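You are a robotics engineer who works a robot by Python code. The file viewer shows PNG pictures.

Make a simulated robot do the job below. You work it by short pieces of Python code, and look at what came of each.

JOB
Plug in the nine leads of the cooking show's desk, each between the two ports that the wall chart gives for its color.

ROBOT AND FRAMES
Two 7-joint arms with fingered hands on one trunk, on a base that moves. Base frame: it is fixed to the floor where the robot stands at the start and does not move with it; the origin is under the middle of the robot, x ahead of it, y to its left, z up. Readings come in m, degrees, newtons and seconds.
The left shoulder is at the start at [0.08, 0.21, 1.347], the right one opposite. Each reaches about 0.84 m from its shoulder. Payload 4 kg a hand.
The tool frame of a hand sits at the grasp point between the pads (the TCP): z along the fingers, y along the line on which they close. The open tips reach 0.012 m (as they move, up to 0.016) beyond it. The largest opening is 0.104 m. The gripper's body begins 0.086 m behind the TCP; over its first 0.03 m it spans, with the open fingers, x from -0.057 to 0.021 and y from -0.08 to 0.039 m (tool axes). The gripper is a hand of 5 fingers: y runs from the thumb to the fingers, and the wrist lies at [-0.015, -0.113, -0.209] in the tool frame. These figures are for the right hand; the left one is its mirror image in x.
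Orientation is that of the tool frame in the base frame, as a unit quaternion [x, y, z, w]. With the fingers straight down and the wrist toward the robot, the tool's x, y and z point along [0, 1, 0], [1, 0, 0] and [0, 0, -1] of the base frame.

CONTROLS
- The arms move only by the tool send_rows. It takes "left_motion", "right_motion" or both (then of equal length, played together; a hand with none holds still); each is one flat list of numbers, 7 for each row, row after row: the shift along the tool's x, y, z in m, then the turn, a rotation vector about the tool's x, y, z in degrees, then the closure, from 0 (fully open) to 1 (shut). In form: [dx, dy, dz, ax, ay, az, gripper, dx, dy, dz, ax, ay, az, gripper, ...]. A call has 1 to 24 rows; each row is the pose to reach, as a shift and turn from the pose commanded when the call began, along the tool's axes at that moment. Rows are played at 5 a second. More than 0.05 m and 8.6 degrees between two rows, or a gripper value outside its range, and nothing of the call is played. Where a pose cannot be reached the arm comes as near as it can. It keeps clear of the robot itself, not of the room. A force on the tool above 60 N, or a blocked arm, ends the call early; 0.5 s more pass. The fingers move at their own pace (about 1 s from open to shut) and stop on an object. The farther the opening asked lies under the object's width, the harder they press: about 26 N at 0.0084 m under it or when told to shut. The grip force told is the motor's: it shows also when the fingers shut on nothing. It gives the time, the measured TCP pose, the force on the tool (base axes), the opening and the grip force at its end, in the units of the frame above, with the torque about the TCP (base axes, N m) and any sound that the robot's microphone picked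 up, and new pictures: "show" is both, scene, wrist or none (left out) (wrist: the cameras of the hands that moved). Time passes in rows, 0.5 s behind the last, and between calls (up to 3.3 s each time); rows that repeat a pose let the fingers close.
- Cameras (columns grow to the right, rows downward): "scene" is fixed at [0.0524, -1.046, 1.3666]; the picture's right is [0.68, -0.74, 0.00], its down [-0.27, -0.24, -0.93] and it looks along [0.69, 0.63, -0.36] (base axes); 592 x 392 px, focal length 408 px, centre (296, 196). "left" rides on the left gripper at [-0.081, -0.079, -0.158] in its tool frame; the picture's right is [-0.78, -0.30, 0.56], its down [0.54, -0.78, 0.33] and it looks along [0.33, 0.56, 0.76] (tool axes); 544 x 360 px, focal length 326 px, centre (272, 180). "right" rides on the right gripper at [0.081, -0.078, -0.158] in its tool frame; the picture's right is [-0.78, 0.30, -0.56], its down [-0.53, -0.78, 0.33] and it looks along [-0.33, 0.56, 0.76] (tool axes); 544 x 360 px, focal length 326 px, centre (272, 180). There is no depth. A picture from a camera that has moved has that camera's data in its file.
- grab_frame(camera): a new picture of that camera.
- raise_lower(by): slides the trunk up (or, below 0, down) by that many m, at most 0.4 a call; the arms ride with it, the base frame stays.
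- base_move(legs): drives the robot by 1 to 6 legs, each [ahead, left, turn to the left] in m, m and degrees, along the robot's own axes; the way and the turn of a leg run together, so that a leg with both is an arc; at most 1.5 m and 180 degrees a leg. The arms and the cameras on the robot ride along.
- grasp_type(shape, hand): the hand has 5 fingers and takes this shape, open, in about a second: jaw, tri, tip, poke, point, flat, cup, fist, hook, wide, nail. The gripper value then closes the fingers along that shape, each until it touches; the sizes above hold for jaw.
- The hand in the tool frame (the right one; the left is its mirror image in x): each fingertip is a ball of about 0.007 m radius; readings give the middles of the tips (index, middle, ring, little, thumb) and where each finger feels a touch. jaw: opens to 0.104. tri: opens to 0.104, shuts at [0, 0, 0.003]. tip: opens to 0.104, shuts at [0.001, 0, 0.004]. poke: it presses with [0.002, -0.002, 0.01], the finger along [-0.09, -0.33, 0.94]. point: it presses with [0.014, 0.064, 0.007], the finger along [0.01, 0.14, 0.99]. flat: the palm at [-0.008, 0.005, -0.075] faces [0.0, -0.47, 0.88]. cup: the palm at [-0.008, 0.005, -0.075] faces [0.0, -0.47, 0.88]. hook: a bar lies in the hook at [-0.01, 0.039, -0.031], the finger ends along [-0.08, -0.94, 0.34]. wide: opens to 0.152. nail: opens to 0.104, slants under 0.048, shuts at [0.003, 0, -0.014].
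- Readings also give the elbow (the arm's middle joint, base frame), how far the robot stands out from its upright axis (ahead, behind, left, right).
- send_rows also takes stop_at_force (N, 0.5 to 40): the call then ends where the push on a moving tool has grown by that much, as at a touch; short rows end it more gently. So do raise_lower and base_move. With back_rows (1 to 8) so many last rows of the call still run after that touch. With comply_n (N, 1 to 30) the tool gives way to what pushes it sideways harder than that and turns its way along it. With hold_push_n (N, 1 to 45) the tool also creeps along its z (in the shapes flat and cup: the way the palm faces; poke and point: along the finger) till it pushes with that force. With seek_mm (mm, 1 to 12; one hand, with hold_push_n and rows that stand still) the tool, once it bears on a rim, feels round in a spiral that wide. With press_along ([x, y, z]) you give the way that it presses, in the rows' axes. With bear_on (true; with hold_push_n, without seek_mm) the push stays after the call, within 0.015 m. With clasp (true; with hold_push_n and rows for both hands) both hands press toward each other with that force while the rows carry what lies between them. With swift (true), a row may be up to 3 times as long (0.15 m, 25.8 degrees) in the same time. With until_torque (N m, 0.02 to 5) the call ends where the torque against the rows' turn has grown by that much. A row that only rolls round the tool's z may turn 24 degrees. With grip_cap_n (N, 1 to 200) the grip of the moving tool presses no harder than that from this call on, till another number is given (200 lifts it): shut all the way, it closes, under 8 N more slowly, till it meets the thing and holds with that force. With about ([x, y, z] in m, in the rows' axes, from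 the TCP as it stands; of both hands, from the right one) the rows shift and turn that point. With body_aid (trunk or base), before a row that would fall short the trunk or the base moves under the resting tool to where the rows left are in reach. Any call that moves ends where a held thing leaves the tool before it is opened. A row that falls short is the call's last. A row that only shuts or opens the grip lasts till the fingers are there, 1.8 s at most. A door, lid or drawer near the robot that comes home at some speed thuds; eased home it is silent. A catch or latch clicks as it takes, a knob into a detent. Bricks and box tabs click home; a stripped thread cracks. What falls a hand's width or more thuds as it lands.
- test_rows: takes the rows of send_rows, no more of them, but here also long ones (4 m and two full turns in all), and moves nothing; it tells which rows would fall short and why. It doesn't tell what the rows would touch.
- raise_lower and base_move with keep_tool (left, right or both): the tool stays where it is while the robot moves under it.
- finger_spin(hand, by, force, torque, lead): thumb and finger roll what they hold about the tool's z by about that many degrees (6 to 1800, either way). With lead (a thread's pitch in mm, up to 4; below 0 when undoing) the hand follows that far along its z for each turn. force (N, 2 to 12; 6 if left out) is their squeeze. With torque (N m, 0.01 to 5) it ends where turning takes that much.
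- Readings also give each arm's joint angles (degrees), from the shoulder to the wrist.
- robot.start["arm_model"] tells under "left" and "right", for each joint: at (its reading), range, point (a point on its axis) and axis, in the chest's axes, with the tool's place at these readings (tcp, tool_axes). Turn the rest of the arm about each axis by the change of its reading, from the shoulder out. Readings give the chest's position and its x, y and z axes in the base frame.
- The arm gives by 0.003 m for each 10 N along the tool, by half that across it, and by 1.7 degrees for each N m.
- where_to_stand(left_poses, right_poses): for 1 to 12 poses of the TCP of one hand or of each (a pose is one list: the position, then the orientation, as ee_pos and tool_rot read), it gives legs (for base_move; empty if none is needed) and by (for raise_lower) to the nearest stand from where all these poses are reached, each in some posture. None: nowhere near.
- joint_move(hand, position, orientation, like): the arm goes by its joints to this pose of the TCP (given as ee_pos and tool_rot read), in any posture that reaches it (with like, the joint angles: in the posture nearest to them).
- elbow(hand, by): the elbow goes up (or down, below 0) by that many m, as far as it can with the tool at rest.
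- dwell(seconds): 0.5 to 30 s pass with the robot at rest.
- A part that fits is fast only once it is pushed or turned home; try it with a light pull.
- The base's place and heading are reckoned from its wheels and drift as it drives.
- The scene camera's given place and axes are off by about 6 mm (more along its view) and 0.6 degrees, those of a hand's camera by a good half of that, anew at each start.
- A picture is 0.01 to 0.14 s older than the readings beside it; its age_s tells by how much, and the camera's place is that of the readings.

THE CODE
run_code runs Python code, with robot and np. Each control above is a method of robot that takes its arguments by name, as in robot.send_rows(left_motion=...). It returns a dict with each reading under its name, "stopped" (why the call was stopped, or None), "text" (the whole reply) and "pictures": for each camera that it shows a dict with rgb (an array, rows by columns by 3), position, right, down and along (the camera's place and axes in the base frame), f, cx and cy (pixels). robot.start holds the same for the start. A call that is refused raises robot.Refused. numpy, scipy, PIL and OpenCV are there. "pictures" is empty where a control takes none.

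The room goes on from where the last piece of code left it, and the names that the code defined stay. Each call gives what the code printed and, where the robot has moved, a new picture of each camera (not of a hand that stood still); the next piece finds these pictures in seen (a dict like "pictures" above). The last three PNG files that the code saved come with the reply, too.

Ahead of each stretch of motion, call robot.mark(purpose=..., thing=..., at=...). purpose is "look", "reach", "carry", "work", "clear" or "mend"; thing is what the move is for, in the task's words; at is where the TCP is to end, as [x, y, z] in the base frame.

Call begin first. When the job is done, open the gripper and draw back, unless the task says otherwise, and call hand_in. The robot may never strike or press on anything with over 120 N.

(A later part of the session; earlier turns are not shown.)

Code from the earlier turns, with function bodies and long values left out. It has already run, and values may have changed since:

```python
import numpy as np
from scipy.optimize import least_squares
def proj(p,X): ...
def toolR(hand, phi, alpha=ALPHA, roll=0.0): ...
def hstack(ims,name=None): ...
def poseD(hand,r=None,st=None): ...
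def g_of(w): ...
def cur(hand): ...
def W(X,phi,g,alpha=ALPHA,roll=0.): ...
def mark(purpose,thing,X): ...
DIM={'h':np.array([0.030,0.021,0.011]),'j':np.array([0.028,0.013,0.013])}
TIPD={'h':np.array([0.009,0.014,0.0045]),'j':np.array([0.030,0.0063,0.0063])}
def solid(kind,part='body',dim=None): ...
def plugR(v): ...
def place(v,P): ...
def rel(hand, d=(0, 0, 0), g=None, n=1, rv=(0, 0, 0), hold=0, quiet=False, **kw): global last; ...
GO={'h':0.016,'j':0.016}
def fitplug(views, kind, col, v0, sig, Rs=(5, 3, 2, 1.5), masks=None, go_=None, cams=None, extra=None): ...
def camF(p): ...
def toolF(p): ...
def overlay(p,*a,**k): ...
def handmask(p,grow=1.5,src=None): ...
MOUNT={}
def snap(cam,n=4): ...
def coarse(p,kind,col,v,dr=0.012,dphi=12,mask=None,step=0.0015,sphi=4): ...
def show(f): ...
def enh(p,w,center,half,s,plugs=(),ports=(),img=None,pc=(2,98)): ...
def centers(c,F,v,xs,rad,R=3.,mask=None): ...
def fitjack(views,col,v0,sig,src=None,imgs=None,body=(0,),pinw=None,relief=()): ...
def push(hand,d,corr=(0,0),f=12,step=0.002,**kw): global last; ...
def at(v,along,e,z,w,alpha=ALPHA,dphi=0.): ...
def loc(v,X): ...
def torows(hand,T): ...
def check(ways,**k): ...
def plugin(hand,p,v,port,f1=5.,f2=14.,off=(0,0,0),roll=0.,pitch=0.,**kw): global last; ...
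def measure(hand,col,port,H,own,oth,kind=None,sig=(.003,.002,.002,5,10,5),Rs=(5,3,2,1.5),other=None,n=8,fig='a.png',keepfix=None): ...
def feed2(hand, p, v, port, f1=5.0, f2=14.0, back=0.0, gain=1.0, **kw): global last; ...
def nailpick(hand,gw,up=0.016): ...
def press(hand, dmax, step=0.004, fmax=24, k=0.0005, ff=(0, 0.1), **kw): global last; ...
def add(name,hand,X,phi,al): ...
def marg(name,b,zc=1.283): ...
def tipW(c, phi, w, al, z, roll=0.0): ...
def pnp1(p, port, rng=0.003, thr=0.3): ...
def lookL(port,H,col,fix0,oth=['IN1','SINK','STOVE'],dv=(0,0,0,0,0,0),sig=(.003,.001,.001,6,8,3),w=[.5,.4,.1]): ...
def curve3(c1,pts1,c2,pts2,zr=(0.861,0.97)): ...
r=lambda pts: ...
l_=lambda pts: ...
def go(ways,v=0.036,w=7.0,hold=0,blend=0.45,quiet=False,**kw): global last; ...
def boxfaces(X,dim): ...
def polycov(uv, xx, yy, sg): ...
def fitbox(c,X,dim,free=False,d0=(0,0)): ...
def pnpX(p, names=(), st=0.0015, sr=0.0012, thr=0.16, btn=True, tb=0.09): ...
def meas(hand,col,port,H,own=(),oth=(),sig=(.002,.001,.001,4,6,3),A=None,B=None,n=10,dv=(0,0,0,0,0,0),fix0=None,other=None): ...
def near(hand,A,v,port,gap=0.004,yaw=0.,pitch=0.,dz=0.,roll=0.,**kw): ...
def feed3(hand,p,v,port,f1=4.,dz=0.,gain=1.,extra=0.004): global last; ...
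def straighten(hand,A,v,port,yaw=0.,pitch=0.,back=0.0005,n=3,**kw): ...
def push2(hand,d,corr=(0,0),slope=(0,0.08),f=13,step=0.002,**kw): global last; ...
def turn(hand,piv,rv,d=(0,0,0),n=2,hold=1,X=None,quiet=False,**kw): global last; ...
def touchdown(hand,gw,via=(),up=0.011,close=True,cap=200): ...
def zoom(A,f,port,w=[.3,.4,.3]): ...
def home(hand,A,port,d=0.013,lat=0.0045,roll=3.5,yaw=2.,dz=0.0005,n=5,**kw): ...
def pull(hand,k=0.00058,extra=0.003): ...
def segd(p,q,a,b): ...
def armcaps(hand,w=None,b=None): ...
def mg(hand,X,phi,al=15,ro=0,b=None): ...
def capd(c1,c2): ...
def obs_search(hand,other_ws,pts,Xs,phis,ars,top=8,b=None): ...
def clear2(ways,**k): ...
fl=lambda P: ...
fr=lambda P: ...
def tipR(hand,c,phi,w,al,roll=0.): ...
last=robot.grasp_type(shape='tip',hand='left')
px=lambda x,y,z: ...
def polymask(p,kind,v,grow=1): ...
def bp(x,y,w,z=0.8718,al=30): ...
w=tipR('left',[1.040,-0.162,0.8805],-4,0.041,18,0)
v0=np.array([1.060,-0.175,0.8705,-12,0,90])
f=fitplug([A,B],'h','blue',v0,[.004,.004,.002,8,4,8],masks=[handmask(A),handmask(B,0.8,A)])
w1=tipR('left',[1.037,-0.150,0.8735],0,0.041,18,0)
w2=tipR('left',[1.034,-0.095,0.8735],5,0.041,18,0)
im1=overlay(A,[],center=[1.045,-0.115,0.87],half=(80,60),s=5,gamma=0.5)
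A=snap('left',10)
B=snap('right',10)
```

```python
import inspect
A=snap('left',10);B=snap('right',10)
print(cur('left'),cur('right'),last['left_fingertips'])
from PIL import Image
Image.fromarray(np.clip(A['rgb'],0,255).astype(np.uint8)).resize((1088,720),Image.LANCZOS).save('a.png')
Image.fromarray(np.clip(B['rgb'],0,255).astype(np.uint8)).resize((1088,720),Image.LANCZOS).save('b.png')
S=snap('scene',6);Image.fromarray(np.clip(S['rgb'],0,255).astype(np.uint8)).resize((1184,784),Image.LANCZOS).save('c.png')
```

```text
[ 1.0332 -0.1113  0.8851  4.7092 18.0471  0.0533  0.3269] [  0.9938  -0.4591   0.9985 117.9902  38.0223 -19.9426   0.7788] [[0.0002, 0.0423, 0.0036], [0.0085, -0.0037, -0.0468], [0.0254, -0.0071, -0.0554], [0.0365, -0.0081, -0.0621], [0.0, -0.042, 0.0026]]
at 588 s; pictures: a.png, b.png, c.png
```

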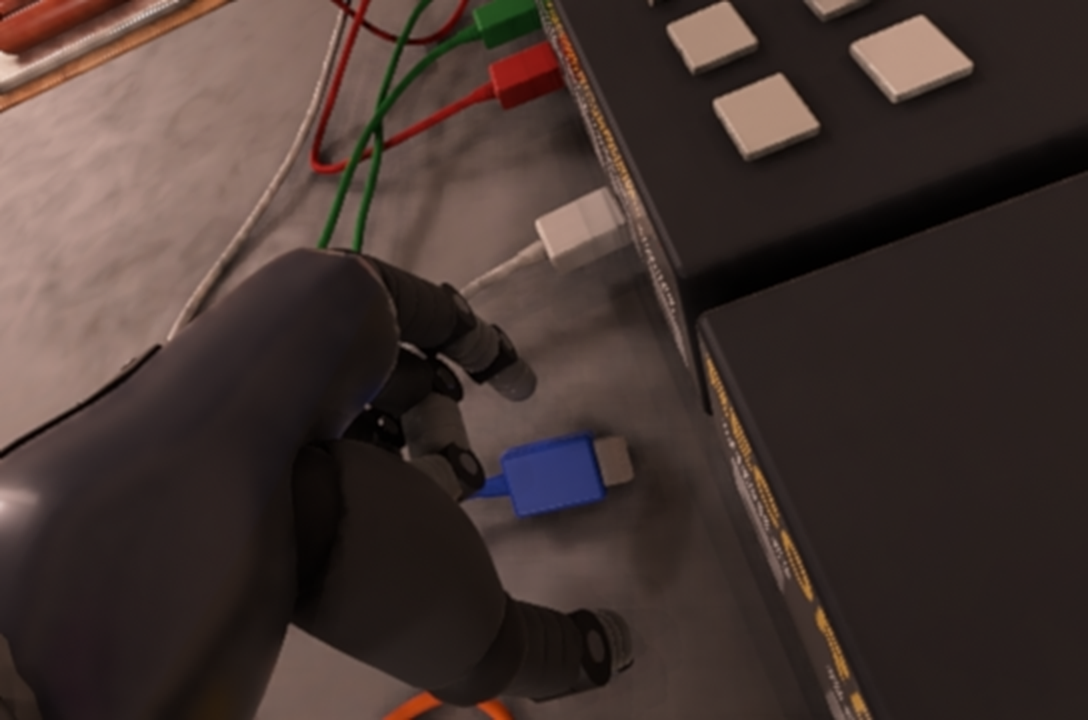

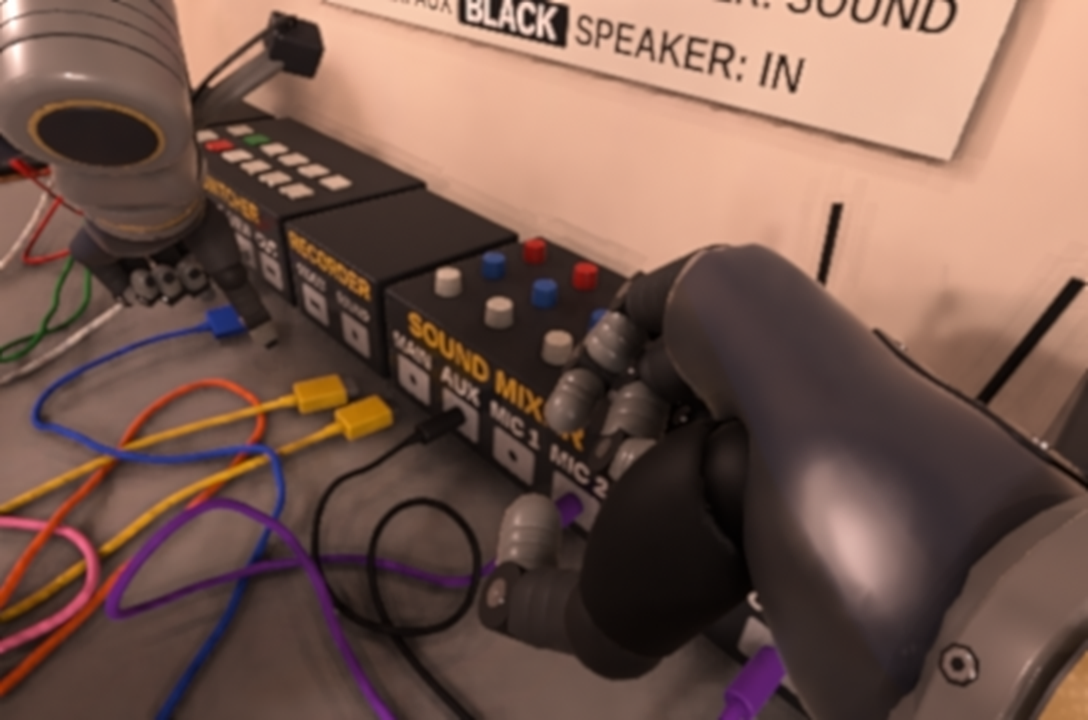

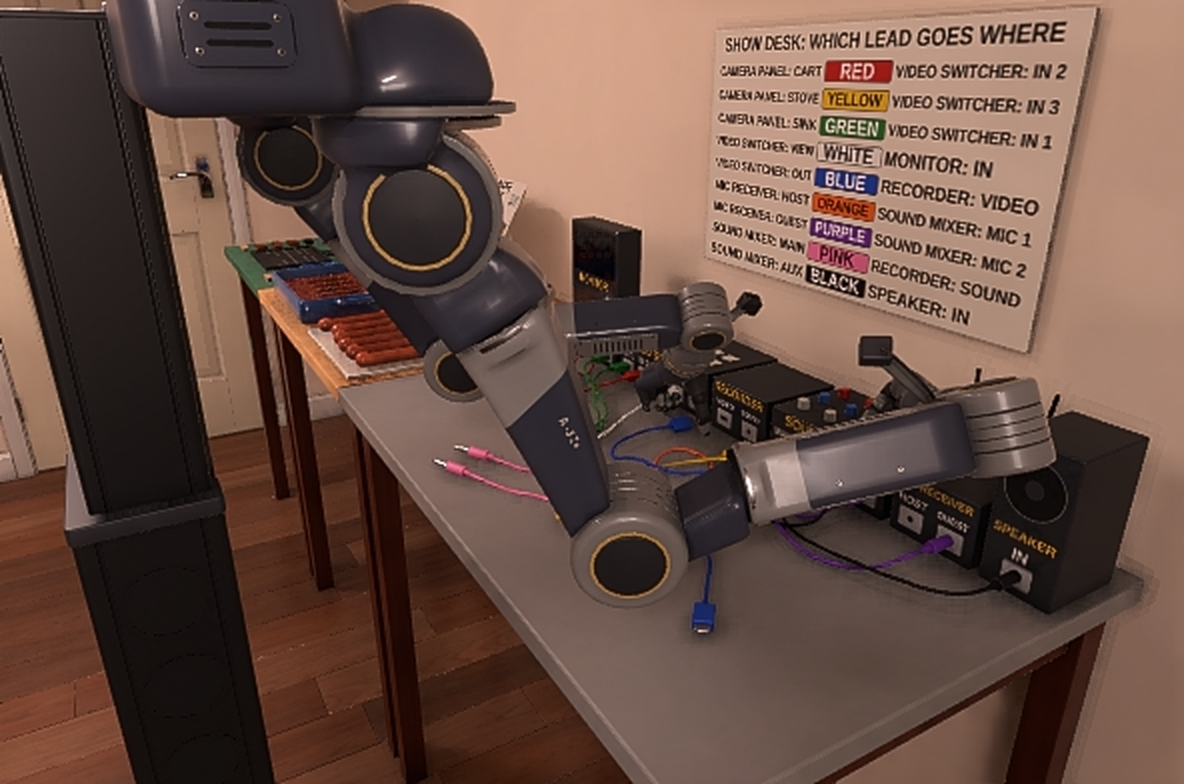

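```python
print(DIM,GO,TIPD)
pnpX(A,[],thr=0.2);pnpX(B,['VIDEO','SOUND','MAIN','MIC1','OUT'],thr=0.2,btn=False)
res=[]
for ro in (0,15,30):
    v0=np.array([1.048,-0.115,0.8675+0.00015*ro,0,0,ro])
    v0=coarse(A,'h','blue',v0,dr=0.008)
    f=fitplug([A,B],'h','blue',v0,(.004,.004,.003,8,6,15),masks=[handmask(A),handmask(B,0.8,A)]);show(f);res.append(f)
f=min(res,key=lambda f:f['med'])
cen=place(f['v'],np.array([-0.01,0,0]))
hstack([overlay(A,[('h',f['v'])],center=cen,half=(60,45),s=7,pts=f['pts'][0],gamma=0.6),overlay(B,[('h',f['v'])],center=cen,half=(26,20),s=15,pts=f['pts'][1],gamma=0.55)],'a.png')
```

```text
{'h': array([0.03  , 0.021 , 0.0115]), 'j': array([0.0287, 0.013 , 0.013 ])} {'h': 0.016, 'j': 0.016} {'h': array([0.009 , 0.014 , 0.0045]), 'j': array([0.03 , 0.006, 0.006])}
pnpX left [] fix [0. 0. 0.] [0. 0. 0.] res []
pnpX right ['VIDEO', 'SOUND', 'MAIN', 'MIC1', 'OUT'] fix [ 1.5 -2.4 -0.3] [-0.02 -0.01  0.  ] res [0.37 0.03 0.01 0.06 0.23]
[  1.0454  -0.1085   0.8679  -1.8808  -9.8599 -27.5925] med 0.18 n 45 bias [-0.44 -0.14] sd [0.4 1.4 1.3] [1.8 2.5 4.9]
[ 1.0466 -0.1077  0.8747 -0.6633 -2.8829  8.5732] med 0.13 n 65 bias [-0.12 -0.36] sd [0.4 0.7 0.6] [1.4 3.  7.7]
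[ 1.046  -0.1076  0.8739 -0.5495 -5.155  12.8161] med 0.18 n 59 bias [-0.08 -0.53] sd [0.3 0.9 0.7] [1.7 3.1 8.5]
at 588 s; pictures: a.png
```

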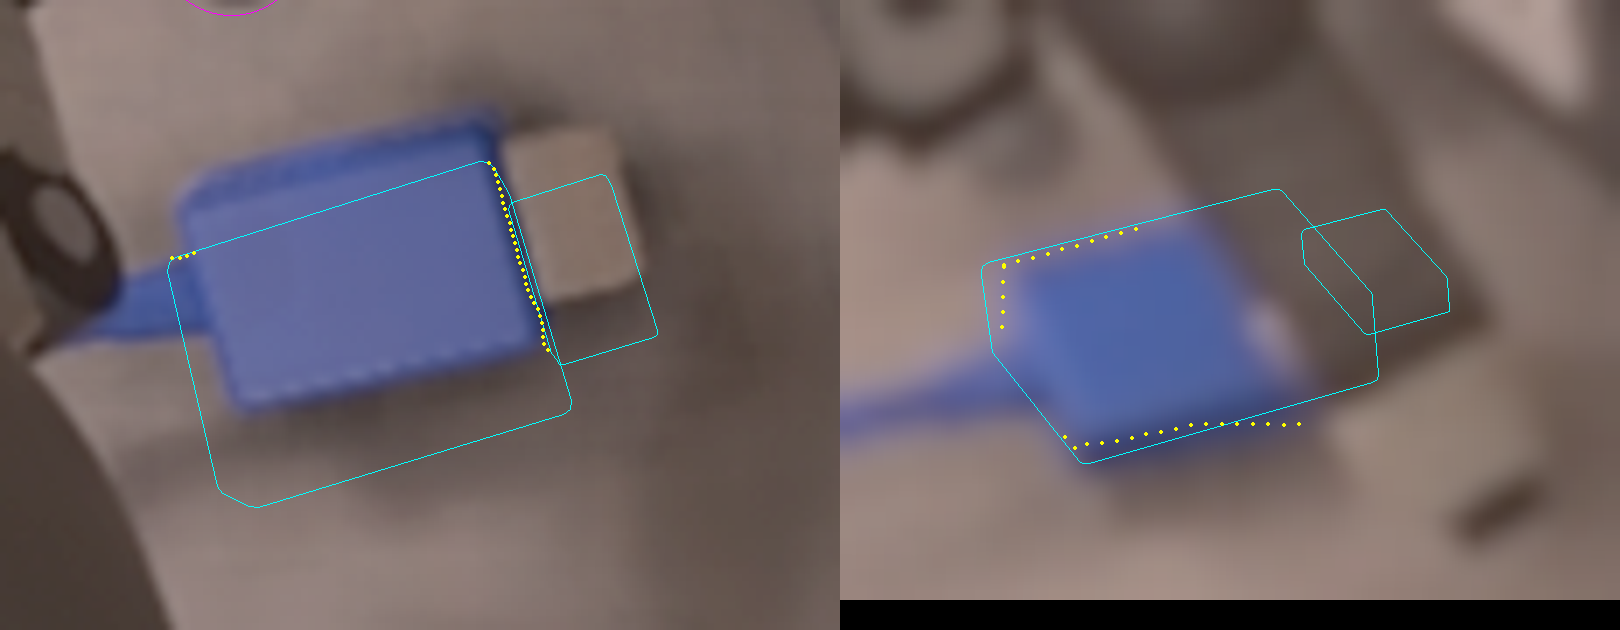

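```python
cA=camF(A);cB=camF(B);print(cA['position'],cB['position'])
uv=proj(cA,cen);x0,y0=int(uv[0]-60),int(uv[1]-45)
ptsA=np.array([[185,210],[490,133],[540,343],[238,412]])/7+[x0,y0]
uv=proj(cB,cen);x1,y1=int(uv[0]-26),int(uv[1]-20)
ptsB=(np.array([[1015,262],[1095,440]])-[840,0])/15+[x1,y1]
Pt=np.array([[-.03,.0105,.00575],[0,.0105,.00575],[0,-.0105,.00575],[-.03,-.0105,.00575]])
def r_(v): return np.concatenate([(proj(cA,place(v,Pt))-ptsA).ravel(),0.7*(proj(cB,place(v,Pt[[0,3]]))-ptsB).ravel()])
s=least_squares(r_,[1.046,-0.107,0.872,0,0,20],x_scale=[.001]*3+[1]*3);print(s.x,s.fun)
mB=handmask(B,0.8,A)|polymask([(x1+(1190-840)/15,y1+150/15),(x1+(1330-840)/15,y1+480/15),(x1+60,y1+480/15),(x1+60,y1)]) if True else None
f=fitplug([A,B],'h','blue',s.x,(.002,.002,.002,4,4,8),Rs=(3,2,1.5),masks=[handmask(A),mB]);show(f)
hstack([overlay(A,[('h',f['v'])],center=cen,half=(60,45),s=7,pts=f['pts'][0],gamma=0.6),overlay(B,[('h',f['v'])],center=cen,half=(26,20),s=15,pts=f['pts'][1],gamma=0.55)],'a.png')
print(place(f['v'],solid('h','body'))[:,2].min())
```

```text
[ 1.0687 -0.1826  1.0604] [ 0.8877 -0.5601  1.1428]
[  1.0421  -0.0935   0.8559   7.7204 -26.7429  34.8832] [ 0.9266 -1.4388  0.2893 -1.0885 -0.2501  0.1119  0.1591  2.397  -1.4373  0.1879 -1.9878  0.0625]
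Traceback (most recent call last):
  File "code277", line 9, in <module>
    mB=handmask(B,0.8,A)|polymask([(x1+(1190-840)/15,y1+150/15),(x1+(1330-840)/15,y1+480/15),(x1+60,y1+480/15),(x1+60,y1)]) if True else None
                         ~~~~~~~~^^^^^^^^^^^^^^^^^^^^^^^^^^^^^^^^^^^^^^^^^^^^^^^^^^^^^^^^^^^^^^^^^^^^^^^^^^^^^^^^^^^^^^^^^^
TypeError: polymask() missing 2 required positional arguments: 'kind' and 'v'
at 588 s; pictures: none, as the robot has not moved
```

```python
tipA=np.array([[500,140],[612,128],[645,285],[548,303]])/7+[x0,y0]
Ptip=np.array([[0,.007,.00225],[.009,.007,.00225],[.009,-.007,.00225],[0,-.007,.00225]])
def r_(v): return np.concatenate([(proj(cA,place(v,Pt))-ptsA).ravel(),0.6*(proj(cA,place(v,Ptip[[1,2]]))-tipA[[1,2]]).ravel(),0.7*(proj(cB,place(v,Pt[[0,3]]))-ptsB).ravel(),[(min(place(v,solid('h','body'))[:,2].min(),place(v,solid('h','tip'))[:,2].min())-0.861)/0.001]])
s=least_squares(r_,[1.046,-0.107,0.872,0,0,20],x_scale=[.001]*3+[1]*3);print(s.x,s.fun)
f=fitplug([A,B],'h','blue',s.x,(.002,.002,.002,4,4,8),Rs=(3,2,1.5),masks=[handmask(A),handmask(B,1.0,A)]);show(f)
hstack([overlay(A,[('h',s.x)],center=cen,half=(60,45),s=7,pts=f['pts'][0],gamma=0.6),overlay(B,[('h',s.x)],center=cen,half=(26,20),s=15,pts=f['pts'][1],gamma=0.55)],'a.png')
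hstack([overlay(A,[('h',f['v'])],center=cen,half=(60,45),s=7,pts=f['pts'][0],gamma=0.6),overlay(B,[('h',f['v'])],center=cen,half=(26,20),s=15,pts=f['pts'][1],gamma=0.55)],'b.png')
overlay(S,[('h',s.x)],center=cen,half=(50,36),s=10,gamma=0.7,tips=False).save('c.png')
print(place(f['v'],solid('h','body'))[:,2].min())
```

```text
[ 1.0479 -0.1     0.8712 -7.5083  0.     45.4164] [-2.2589 -0.7087  0.7906 -0.0842  2.6743  0.8807 -0.0377  0.2695 -0.2928  0.3079  0.3291 -0.8097 -2.0481 -0.8505 -2.2395 -0.0354 -0.9283]
[ 1.0467 -0.0997  0.8695 -7.0332 -0.3256 38.8505] med 0.14 n 142 bias [-0.44 -0.64] sd [0.2 0.3 0.5] [1.1 2.2 2.9]
0.85885731776442
at 588 s; pictures: a.png, b.png, c.png
```

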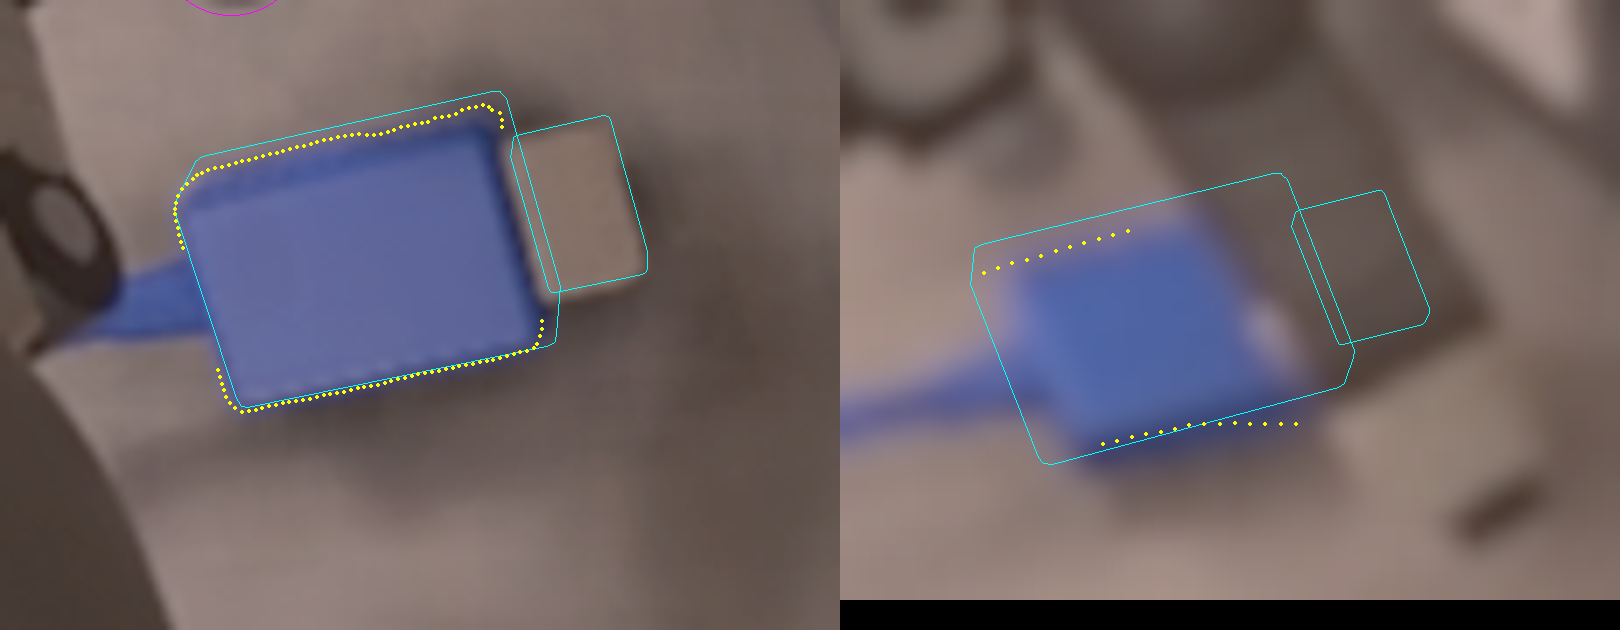

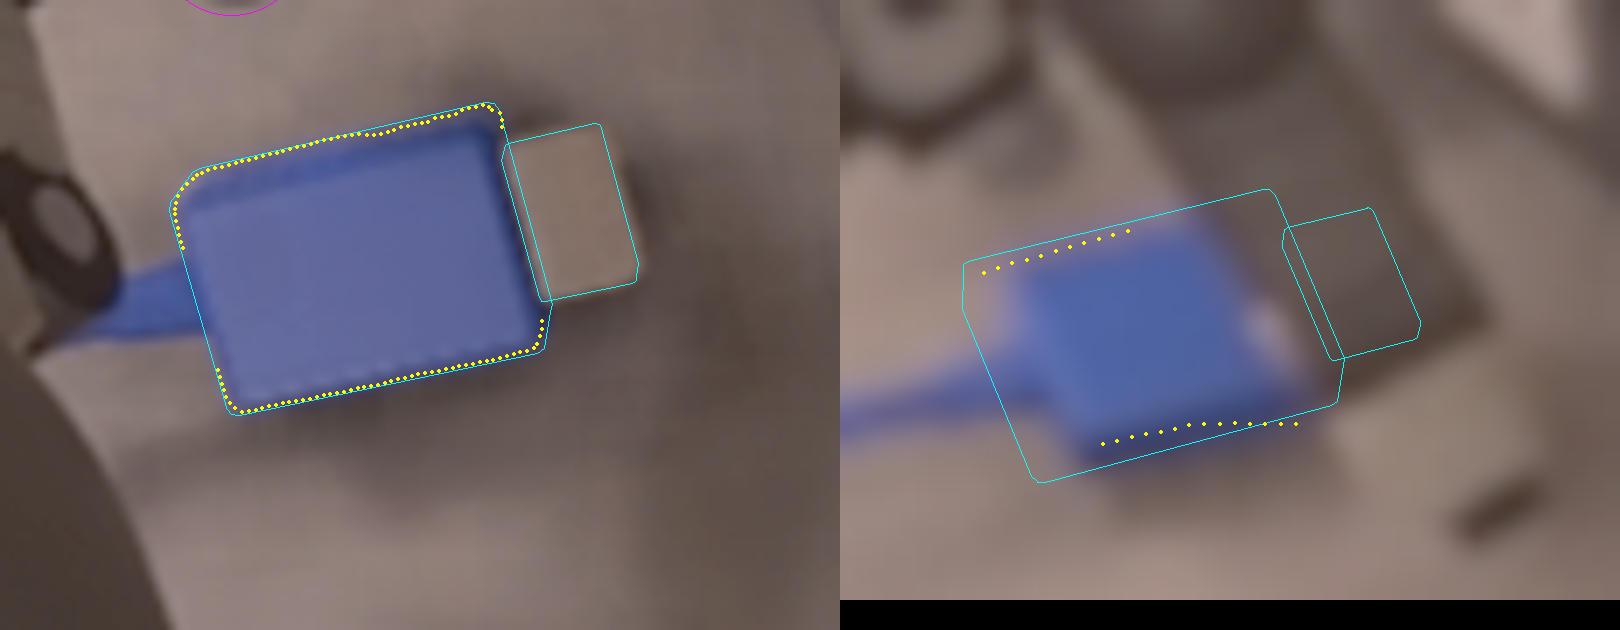

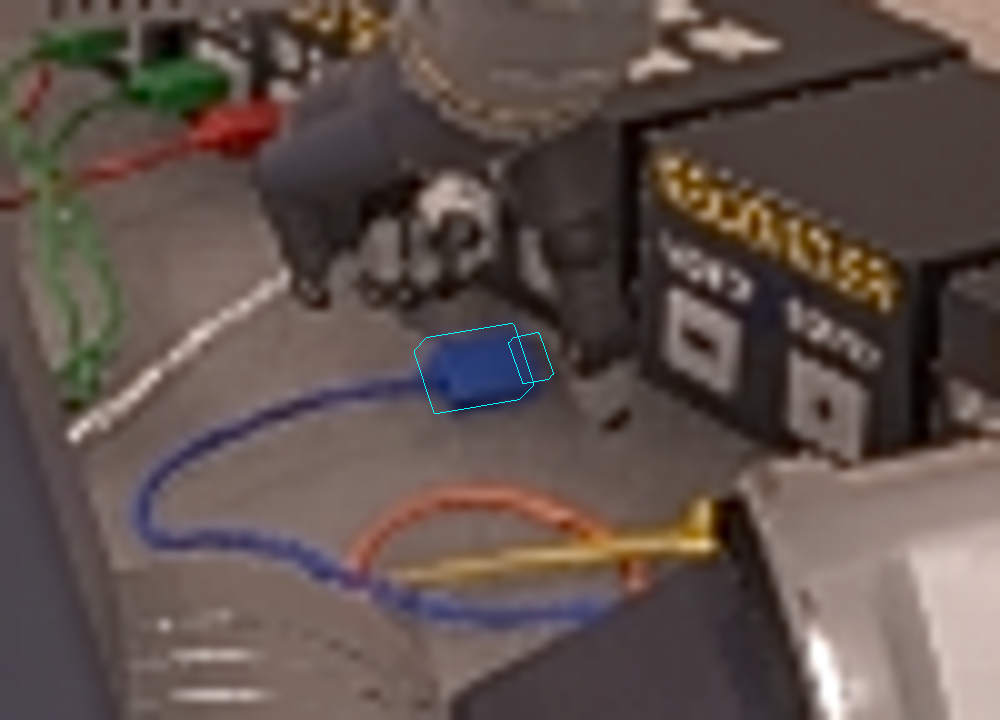

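```python
vB=f['v'].copy();cB1=place(vB,np.array([-0.018,0,0]));print(cB1)
c=np.array([cB1[0],cB1[1]-0.0026,0.8768])
w1=tipR('left',c+[0,-0.003,0.007],-3,0.036,27,11);w2=tipR('left',c,-6,0.029,33,21)
for w in (w1,w2):
    R=toolR('left',w[3],w[4],w[5]);hw=(0.104*(1-w[6])+0.014)/2
    print([np.round(w[:3]+R@[0,s*hw,0.0033],4) for s in (1,-1)], w[:3]+R@MOUNT['left'][0])
ways={'left':[w1,w2]}
if check(ways):
    mark('mend','blue plug',w2)
    go(ways,v=0.012,w=6,stop_at_force=3)
    if not last['stopped']:
        rel('left',g=1.0,grip_cap_n=5,hold=1)
print(last['left_fingertips'],[ (k,v) for k,v in last.items() if 'touch' in k])
```

```text
[ 1.0288 -0.0975  0.8696]
[array([ 1.0301, -0.0786,  0.8886]), array([ 1.0275, -0.1276,  0.879 ])] [ 1.0221 -0.2148  1.0476]
[array([ 1.0309, -0.0801,  0.8845]), array([ 1.0267, -0.1201,  0.8691])] [ 0.9946 -0.2355  1.0177]
7 rows: ['every row is in reach']
left [ 1.0264 -0.1027  0.8804 -5.8321 32.7599 20.9684] F [-0.2  0.7 -0.2] M [-0.02 -0.02 -0.03] open 0.0273 grip 0.2 q [-15.  26. -27.  62. -54. -92. 130.]
  t 590.4  
left [ 1.0271 -0.1028  0.8814 -5.736  32.9486 20.8762] F [-1.3 -0.1  3.7] M [ 0.01 -0.03  0.03] open 0.0154 grip 5.3 q [-15.  26. -27.  62. -54. -92. 130.]
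  t 591.7  {'left_mean force': [-0.26, 0.16, 1.34], 'left_touch': [[-0.0002, 0.0071, 0.0052], None, None, None, [0.0009, -0.0107, 0.0076]], 'right_mean force': [0.07, -0.07, 0.06]}
[[-0.0011, 0.0115, 0.0023], [0.009, -0.0038, -0.0525], [0.0239, -0.0072, -0.0605], [0.0357, -0.0067, -0.0668], [-0.001, -0.012, 0.0021]] [('left_touch', [[-0.0002, 0.0071, 0.0052], None, None, None, [0.0009, -0.0107, 0.0076]])]
at 592 s; pictures: scene, left
```

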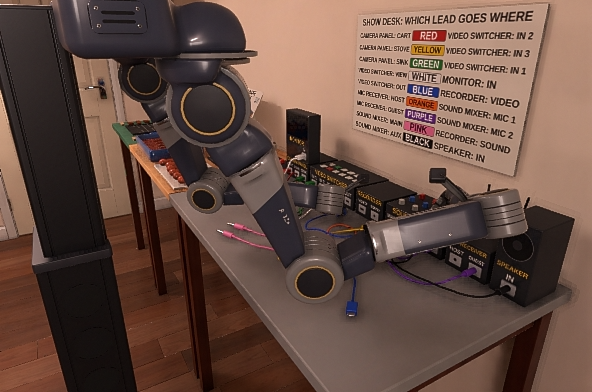

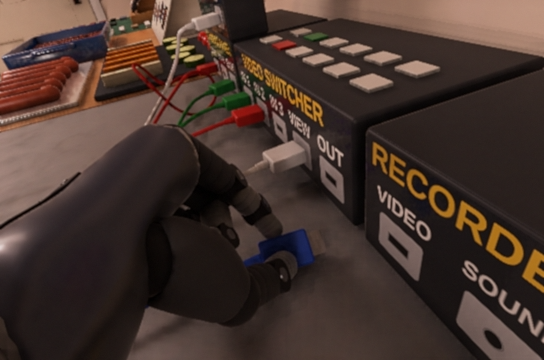

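```python
A=snap('left',10);B=snap('right',10)
pnpX(A,['VIDEO','OUT','SOUND'],thr=0.2);pnpX(B,['VIDEO','SOUND','MAIN','MIC1','OUT'],thr=0.2,btn=False)
res=[]
for ro in (40,60,80,100):
    v0=np.array([1.046,-0.1,0.873,-7,0,ro])
    f=fitplug([A,B],'h','blue',v0,(.003,.003,.002,8,8,12),masks=[handmask(A),handmask(B,0.8,A)]);show(f);res.append(f)
f=max(res,key=lambda f:f['n']/(f['med']+0.1))
cen=place(f['v'],np.array([-0.012,0,0]))
hstack([overlay(A,[('h',f['v'])],center=cen,half=(60,45),s=7,pts=f['pts'][0],gamma=0.6),overlay(B,[('h',f['v'])],center=cen,half=(26,20),s=15,pts=f['pts'][1],gamma=0.55)],'a.png')
X,R=toolF(A);print([np.round(X+R@t,4) for t in A['tips'][[0,4]]])
```

```text
pnpX left ['VIDEO', 'OUT', 'SOUND', (0, 3), (0, 4), (1, 3), (1, 4)] fix [ 1.4 -2.5  1.2] [-0.17  0.01  0.28] res [0.14 0.12 0.24 0.19 0.15 0.22 0.45]
pnpX right ['VIDEO', 'SOUND', 'MAIN', 'MIC1', 'OUT'] fix [ 1.6 -2.  -0.3] [-0.04 -0.01  0.01] res [0.11 0.05 0.04 0.06 0.17]
[ 1.0481 -0.1049  0.8712 -6.579   0.2613 36.154 ] med 0.11 n 113 bias [-0.3 -0.2] sd [0.3 0.9 1. ] [1.3 1.7 2.1]
[ 1.0482 -0.105   0.8721 -7.9363  3.1094 50.6863] med 0.12 n 107 bias [-0.34 -0.27] sd [0.3 0.8 0.9] [2.1 1.9 2.9]
[ 1.0483 -0.1049  0.8722 -7.5761  3.7096 54.7819] med 0.13 n 107 bias [-0.46 -0.22] sd [0.3 0.8 0.8] [2.1 1.8 3.7]
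[  1.0484  -0.106    0.8725 -12.4112   7.069   89.6868] med 0.18 n 114 bias [-0.29 -0.29] sd [0.3 1.  1.1] [1.4 0.9 2.7]
[array([ 1.0304, -0.094 ,  0.8832]), array([ 1.0281, -0.1159,  0.875 ])]
at 592 s; pictures: a.png
```

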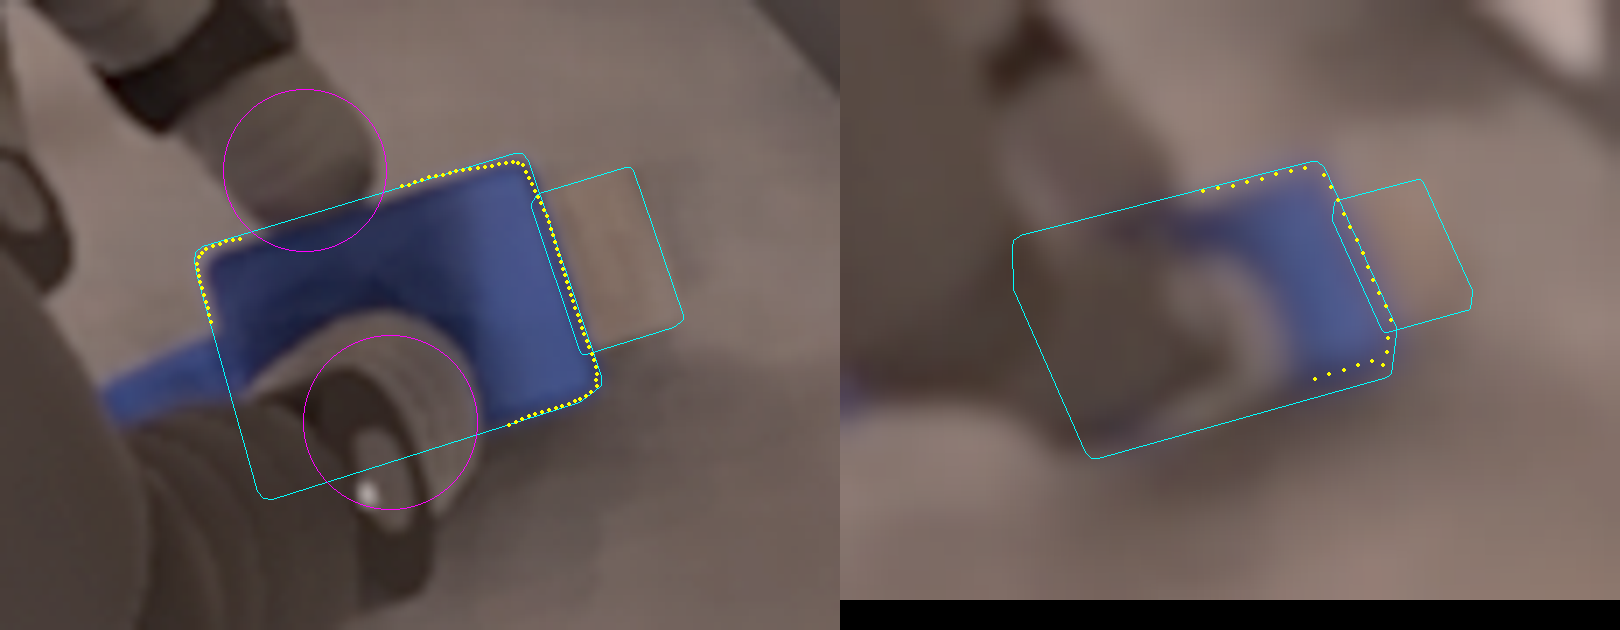

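```python
f=res[0];vB=f['v'].copy();dfix=toolF(A)[0]-poseD('left')[0];print(dfix)
cB1=place(vB,np.array([-0.018,0,0]))-dfix;print(cB1)
def thumbW(hand,T,phi,w,al,roll):
    R=toolR(hand,phi,al,roll);return W(np.array(T)-R@[0,-(w+0.014)/2,0.0028],phi,g_of(w),al,roll)
lat=np.array([-np.sin(np.radians(-6)),np.cos(np.radians(-6)),0])
T1=cB1-0.0235*lat;T1[2]=0.872;T2=T1.copy();T2[2]=0.864
ways={'left':[thumbW('left',T1,-6,0.031,33,20)]}
go(ways,v=0.012,hold=1,quiet=True)
go({'left':[thumbW('left',T2,-6,0.031,33,20)]},v=0.0016,stop_at_force=1.5)
X,R=poseD('left');tp=np.array(last['left_fingertips']);print([np.round(X+R@t,4) for t in tp[[0,4]]],last.get('left_touch'))
```

```text
[ 0.     -0.0021 -0.0011]
[ 1.0301 -0.1007  0.8721]
left [ 1.0269 -0.1044  0.8807 -6.3577 32.6062 20.0004] F [0.2 0.1 1.6] M [ 0.01  0.   -0.02] open 0.0301 grip 0.1 q [-14.  26. -27.  63. -53. -92. 129.]
  t 594.1 stopped in row 3 (left hand): the force on the tool changed by as much as was asked; the commanded pose now lies on the row's line, as far along as the tool got {'left_touch': [None, None, None, None, [0.006, -0.0243, 0.0119]]}
[array([ 1.0313, -0.0828,  0.884 ]), array([ 1.0272, -0.1257,  0.8708])] [None, None, None, None, [0.006, -0.0243, 0.0119]]
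at 594 s; pictures: scene, left
```

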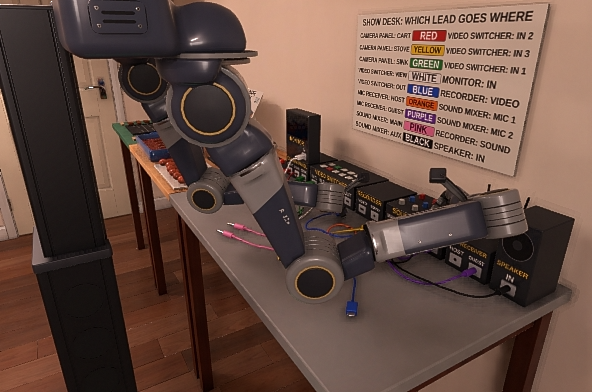

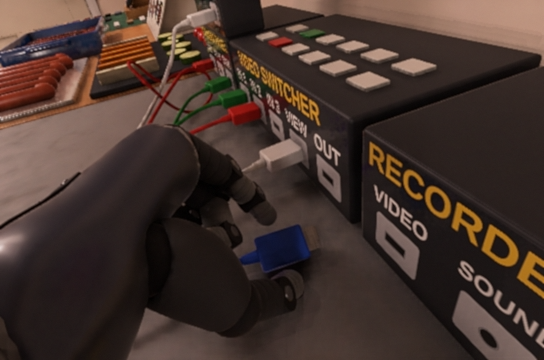

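```python
A=snap('left',8);B=snap('right',8)
pnpX(A,['VIDEO','OUT','SOUND'],thr=0.2);pnpX(B,['VIDEO','SOUND','MAIN','MIC1','OUT'],thr=0.2,btn=False)
f=fitplug([A,B],'h','blue',vB,(.003,.003,.002,8,8,10),masks=[handmask(A),handmask(B,0.8,A)]);show(f)
cen=place(f['v'],np.array([-0.012,0,0]))
hstack([overlay(A,[('h',f['v'])],center=cen,half=(60,45),s=7,pts=f['pts'][0],gamma=0.6),overlay(B,[('h',f['v'])],center=cen,half=(26,20),s=15,pts=f['pts'][1],gamma=0.55)],'a.png')
X,R=toolF(A);tp=[X+R@t for t in A['tips'][[0,4]]];c_=place(f['v'],np.array([-0.018,0,0]));Rp=plugR([0,0,0,f['v'][3],0,0])
print([np.round(Rp.T@(t-c_),4) for t in tp],c_,toolF(A)[0]-poseD('left')[0])
```

```text
pnpX left ['VIDEO', 'OUT', 'SOUND', (0, 3), (0, 4), (1, 3), (1, 4)] fix [ 1.4 -3.2  1.6] [-0.12  0.01  0.17] res [0.16 0.13 0.23 0.1  0.3  0.31 0.36]
pnpX right ['VIDEO', 'SOUND', 'MAIN', 'MIC1', 'OUT'] fix [ 1.6 -2.1 -0.2] [-0.04 -0.01  0.01] res [0.07 0.05 0.03 0.08 0.13]
[ 1.0489 -0.1     0.8689 -2.7432 -2.7399 32.796 ] med 0.22 n 172 bias [-0.47 -0.2 ] sd [0.3 1.  1.1] [1.6 2.  2.2]
[array([0.0011, 0.015 , 0.0137]), array([-0.0008, -0.0281,  0.0006])] [ 1.0309 -0.0991  0.8698] [ 0.0015 -0.0015 -0.0004]
at 594 s; pictures: a.png
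```

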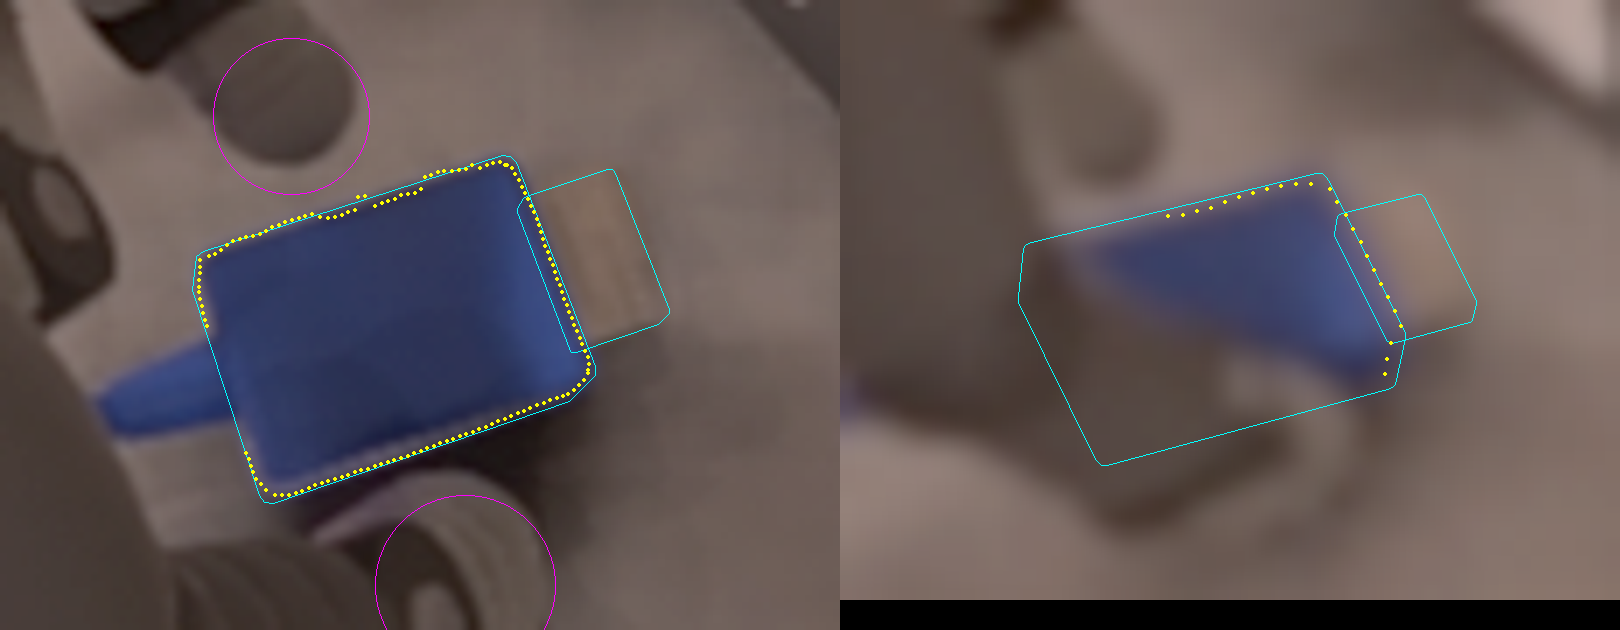

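```python
X,R=poseD('left');T0=X+R@np.array(last['left_fingertips'][4]);print(T0)
lat=np.array([-np.sin(np.radians(-5)),np.cos(np.radians(-5)),0])
wa=thumbW('left',T0+0.0052*lat+[0,0,0.0002],-5,0.0215,33,17)
wb=thumbW('left',T0+0.0065*lat+[0,0,0.0002],-4,0.018,33,10)
wc=thumbW('left',T0+0.009*lat+[0,0,0.0000],-3,0.017,33,-1)
mark('mend','blue plug',wc)
go({'left':[wa,wb,wc]},v=0.004,w=3.5,grip_cap_n=5,hold=1)
print(last['left_fingertips'][0],last['left_fingertips'][4])
A=snap('left',8);B=snap('right',8)
pnpX(A,['VIDEO','OUT','SOUND'],thr=0.2);pnpX(B,['VIDEO','SOUND','MAIN','MIC1','OUT'],thr=0.2,btn=False)
f=fitplug([A,B],'h','blue',[1.048,-0.098,0.868,-3,0,5],(.003,.003,.002,8,8,12),masks=[handmask(A),handmask(B,0.8,A)]);show(f)
cen=place(f['v'],np.array([-0.012,0,0]))
hstack([overlay(A,[('h',f['v'])],center=cen,half=(60,45),s=7,pts=f['pts'][0],gamma=0.6),overlay(B,[('h',f['v'])],center=cen,half=(26,20),s=15,pts=f['pts'][1],gamma=0.55)],'a.png')
```

```text
[ 1.0272 -0.1257  0.8708]
left [ 1.0284 -0.0986  0.8736 -3.2199 32.995  -0.966 ] F [0.1 1.1 2.8] M [-0.03  0.02  0.01] open 0.0227 grip 4.7 q [-10.  23. -20.  74. -39. -86. 128.]
  t 596.2  {'left_touch': [[0.0015, 0.0122, 0.004], None, None, None, [0.0002, -0.0103, 0.0033]]}
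[-0.0011, 0.017, 0.0035] [-0.0008, -0.0158, 0.0017]
pnpX left ['VIDEO', 'OUT', (0, 4), (1, 4)] fix [ 0.8 -2.3  0. ] [-0.03  0.    0.06] res [0.23 0.18 0.2  0.5 ]
pnpX right ['VIDEO', 'SOUND', 'MAIN', 'MIC1', 'OUT'] fix [ 1.3 -2.3 -0.1] [-0.03 -0.01 -0.01] res [0.13 0.03 0.05 0.05 0.24]
[ 1.0493 -0.0997  0.8672 -2.9762  1.3893 11.8108] med 0.18 n 129 bias [-0.29 -0.23] sd [0.1 0.3 0.6] [0.7 1.8 2.4]
at 596 s; pictures: scene, left, a.png
```

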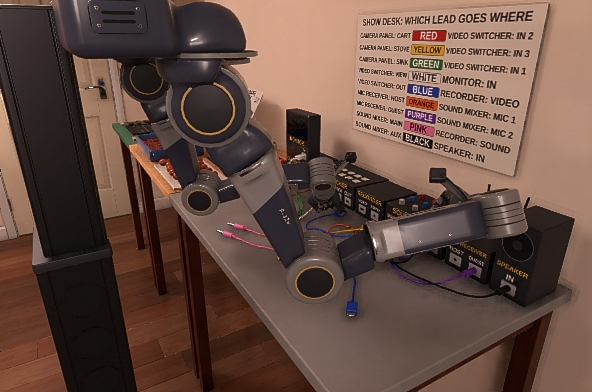

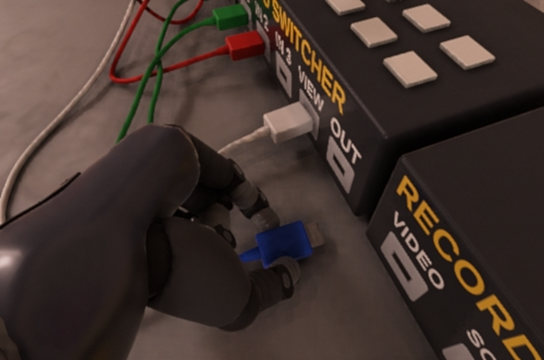

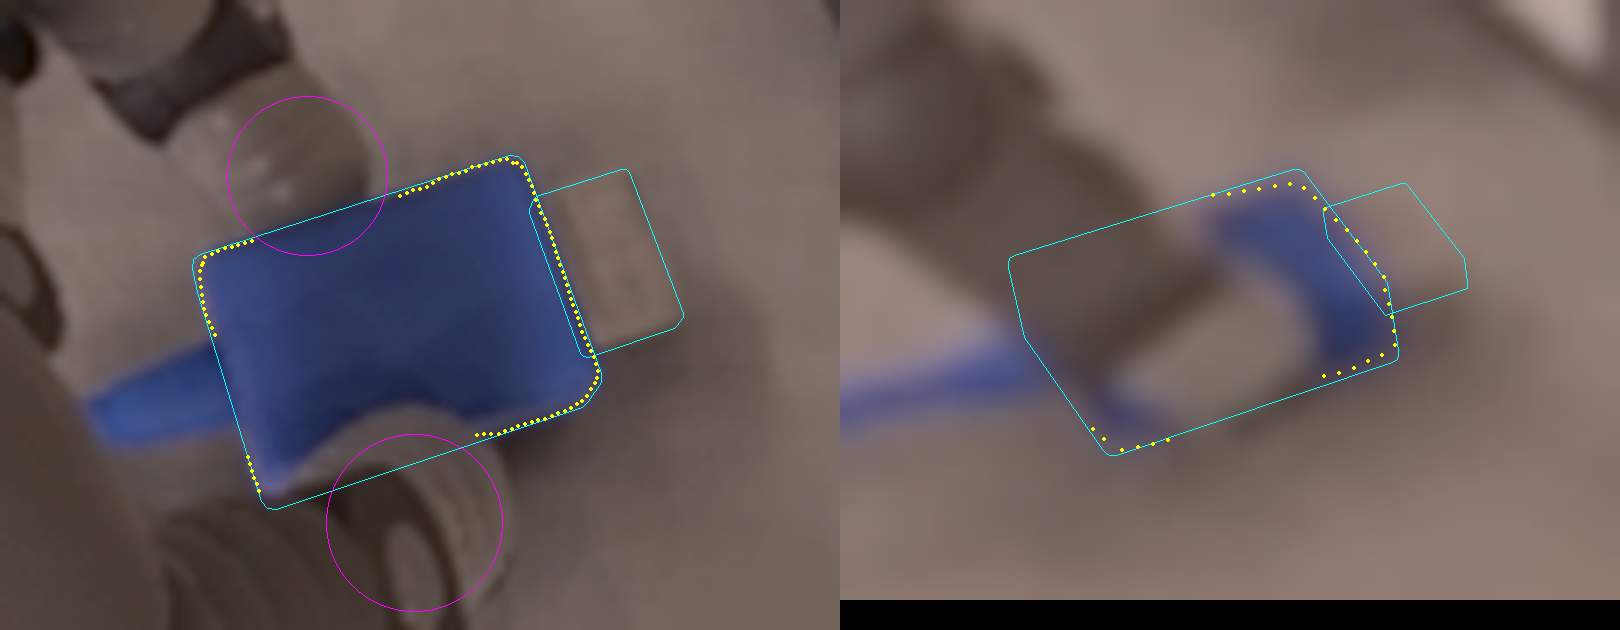

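```python
X,R=poseD('left');T0=X+R@np.array(last['left_fingertips'][4])
rows=[]
turn('left',T0,(-6,0,0),(0,0,0.0002),n=2,hold=0)
rel('left',g=1.0,grip_cap_n=22,hold=2)
print(last['left_fingertips'][0],last['left_fingertips'][4])
A=snap('left',8);B=snap('right',8)
pnpX(A,['VIDEO','OUT','SOUND'],thr=0.2);pnpX(B,['VIDEO','SOUND','MAIN','MIC1','OUT'],thr=0.2,btn=False)
f=fitplug([A,B],'h','blue',[1.049,-0.0997,0.867,-3,0,3],(.002,.002,.002,6,6,10),masks=[handmask(A),handmask(B,0.8,A)]);show(f)
cen=place(f['v'],np.array([-0.012,0,0]))
hstack([overlay(A,[('h',f['v'])],center=cen,half=(60,45),s=7,pts=f['pts'][0],gamma=0.6),overlay(B,[('h',f['v'])],center=cen,half=(26,20),s=15,pts=f['pts'][1],gamma=0.55)],'a.png')
```

```text
left [ 1.0291 -0.0998  0.8729 -3.1012 33.695  -7.102 ] F [-0.3  1.7  3.9] M [-0.04 -0.   -0.01] open 0.0227 grip 4.5 q [ -9.  22. -18.  77. -34. -84. 126.]
  t 597.0  {'left_touch': [[-0.0002, 0.0135, 0.0043], None, None, None, [0.0, -0.0102, 0.0042]]}
left [ 1.0281 -0.1004  0.8751 -3.102  33.8031 -7.0804] F [-1.2  0.9  7. ] M [-0.02 -0.03  0.04] open 0.019 grip 21.7 q [ -9.  22. -18.  77. -34. -84. 126.]
  t 598.0  {'left_mean force': [0.04, 0.75, 4.44], 'left_touch': [[-0.0014, 0.0099, 0.0044], None, None, None, [0.0008, -0.0109, 0.0048]], 'right_mean force': [-0.13, -0.2, 0.1]}
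[-0.0028, 0.0143, 0.0033] [-0.0004, -0.0145, 0.0016]
pnpX left ['VIDEO', 'OUT', (0, 4)] fix [ 0.4 -1.7  1.2] [-0.02 -0.    0.03] res [0.16 0.23 0.04]
pnpX right ['VIDEO', 'SOUND', 'MAIN', 'MIC1', 'OUT'] fix [ 0.2 -2.2 -0.1] [-0.02 -0.    0.01] res [0.13 0.04 0.03 0.06 0.18]
[ 1.0499 -0.1026  0.8676 -4.8437  3.3605  9.3831] med 0.16 n 125 bias [-0.25 -0.22] sd [0.2 0.2 0.6] [0.9 2.5 1.8]
at 598 s; pictures: scene, left, a.png
```

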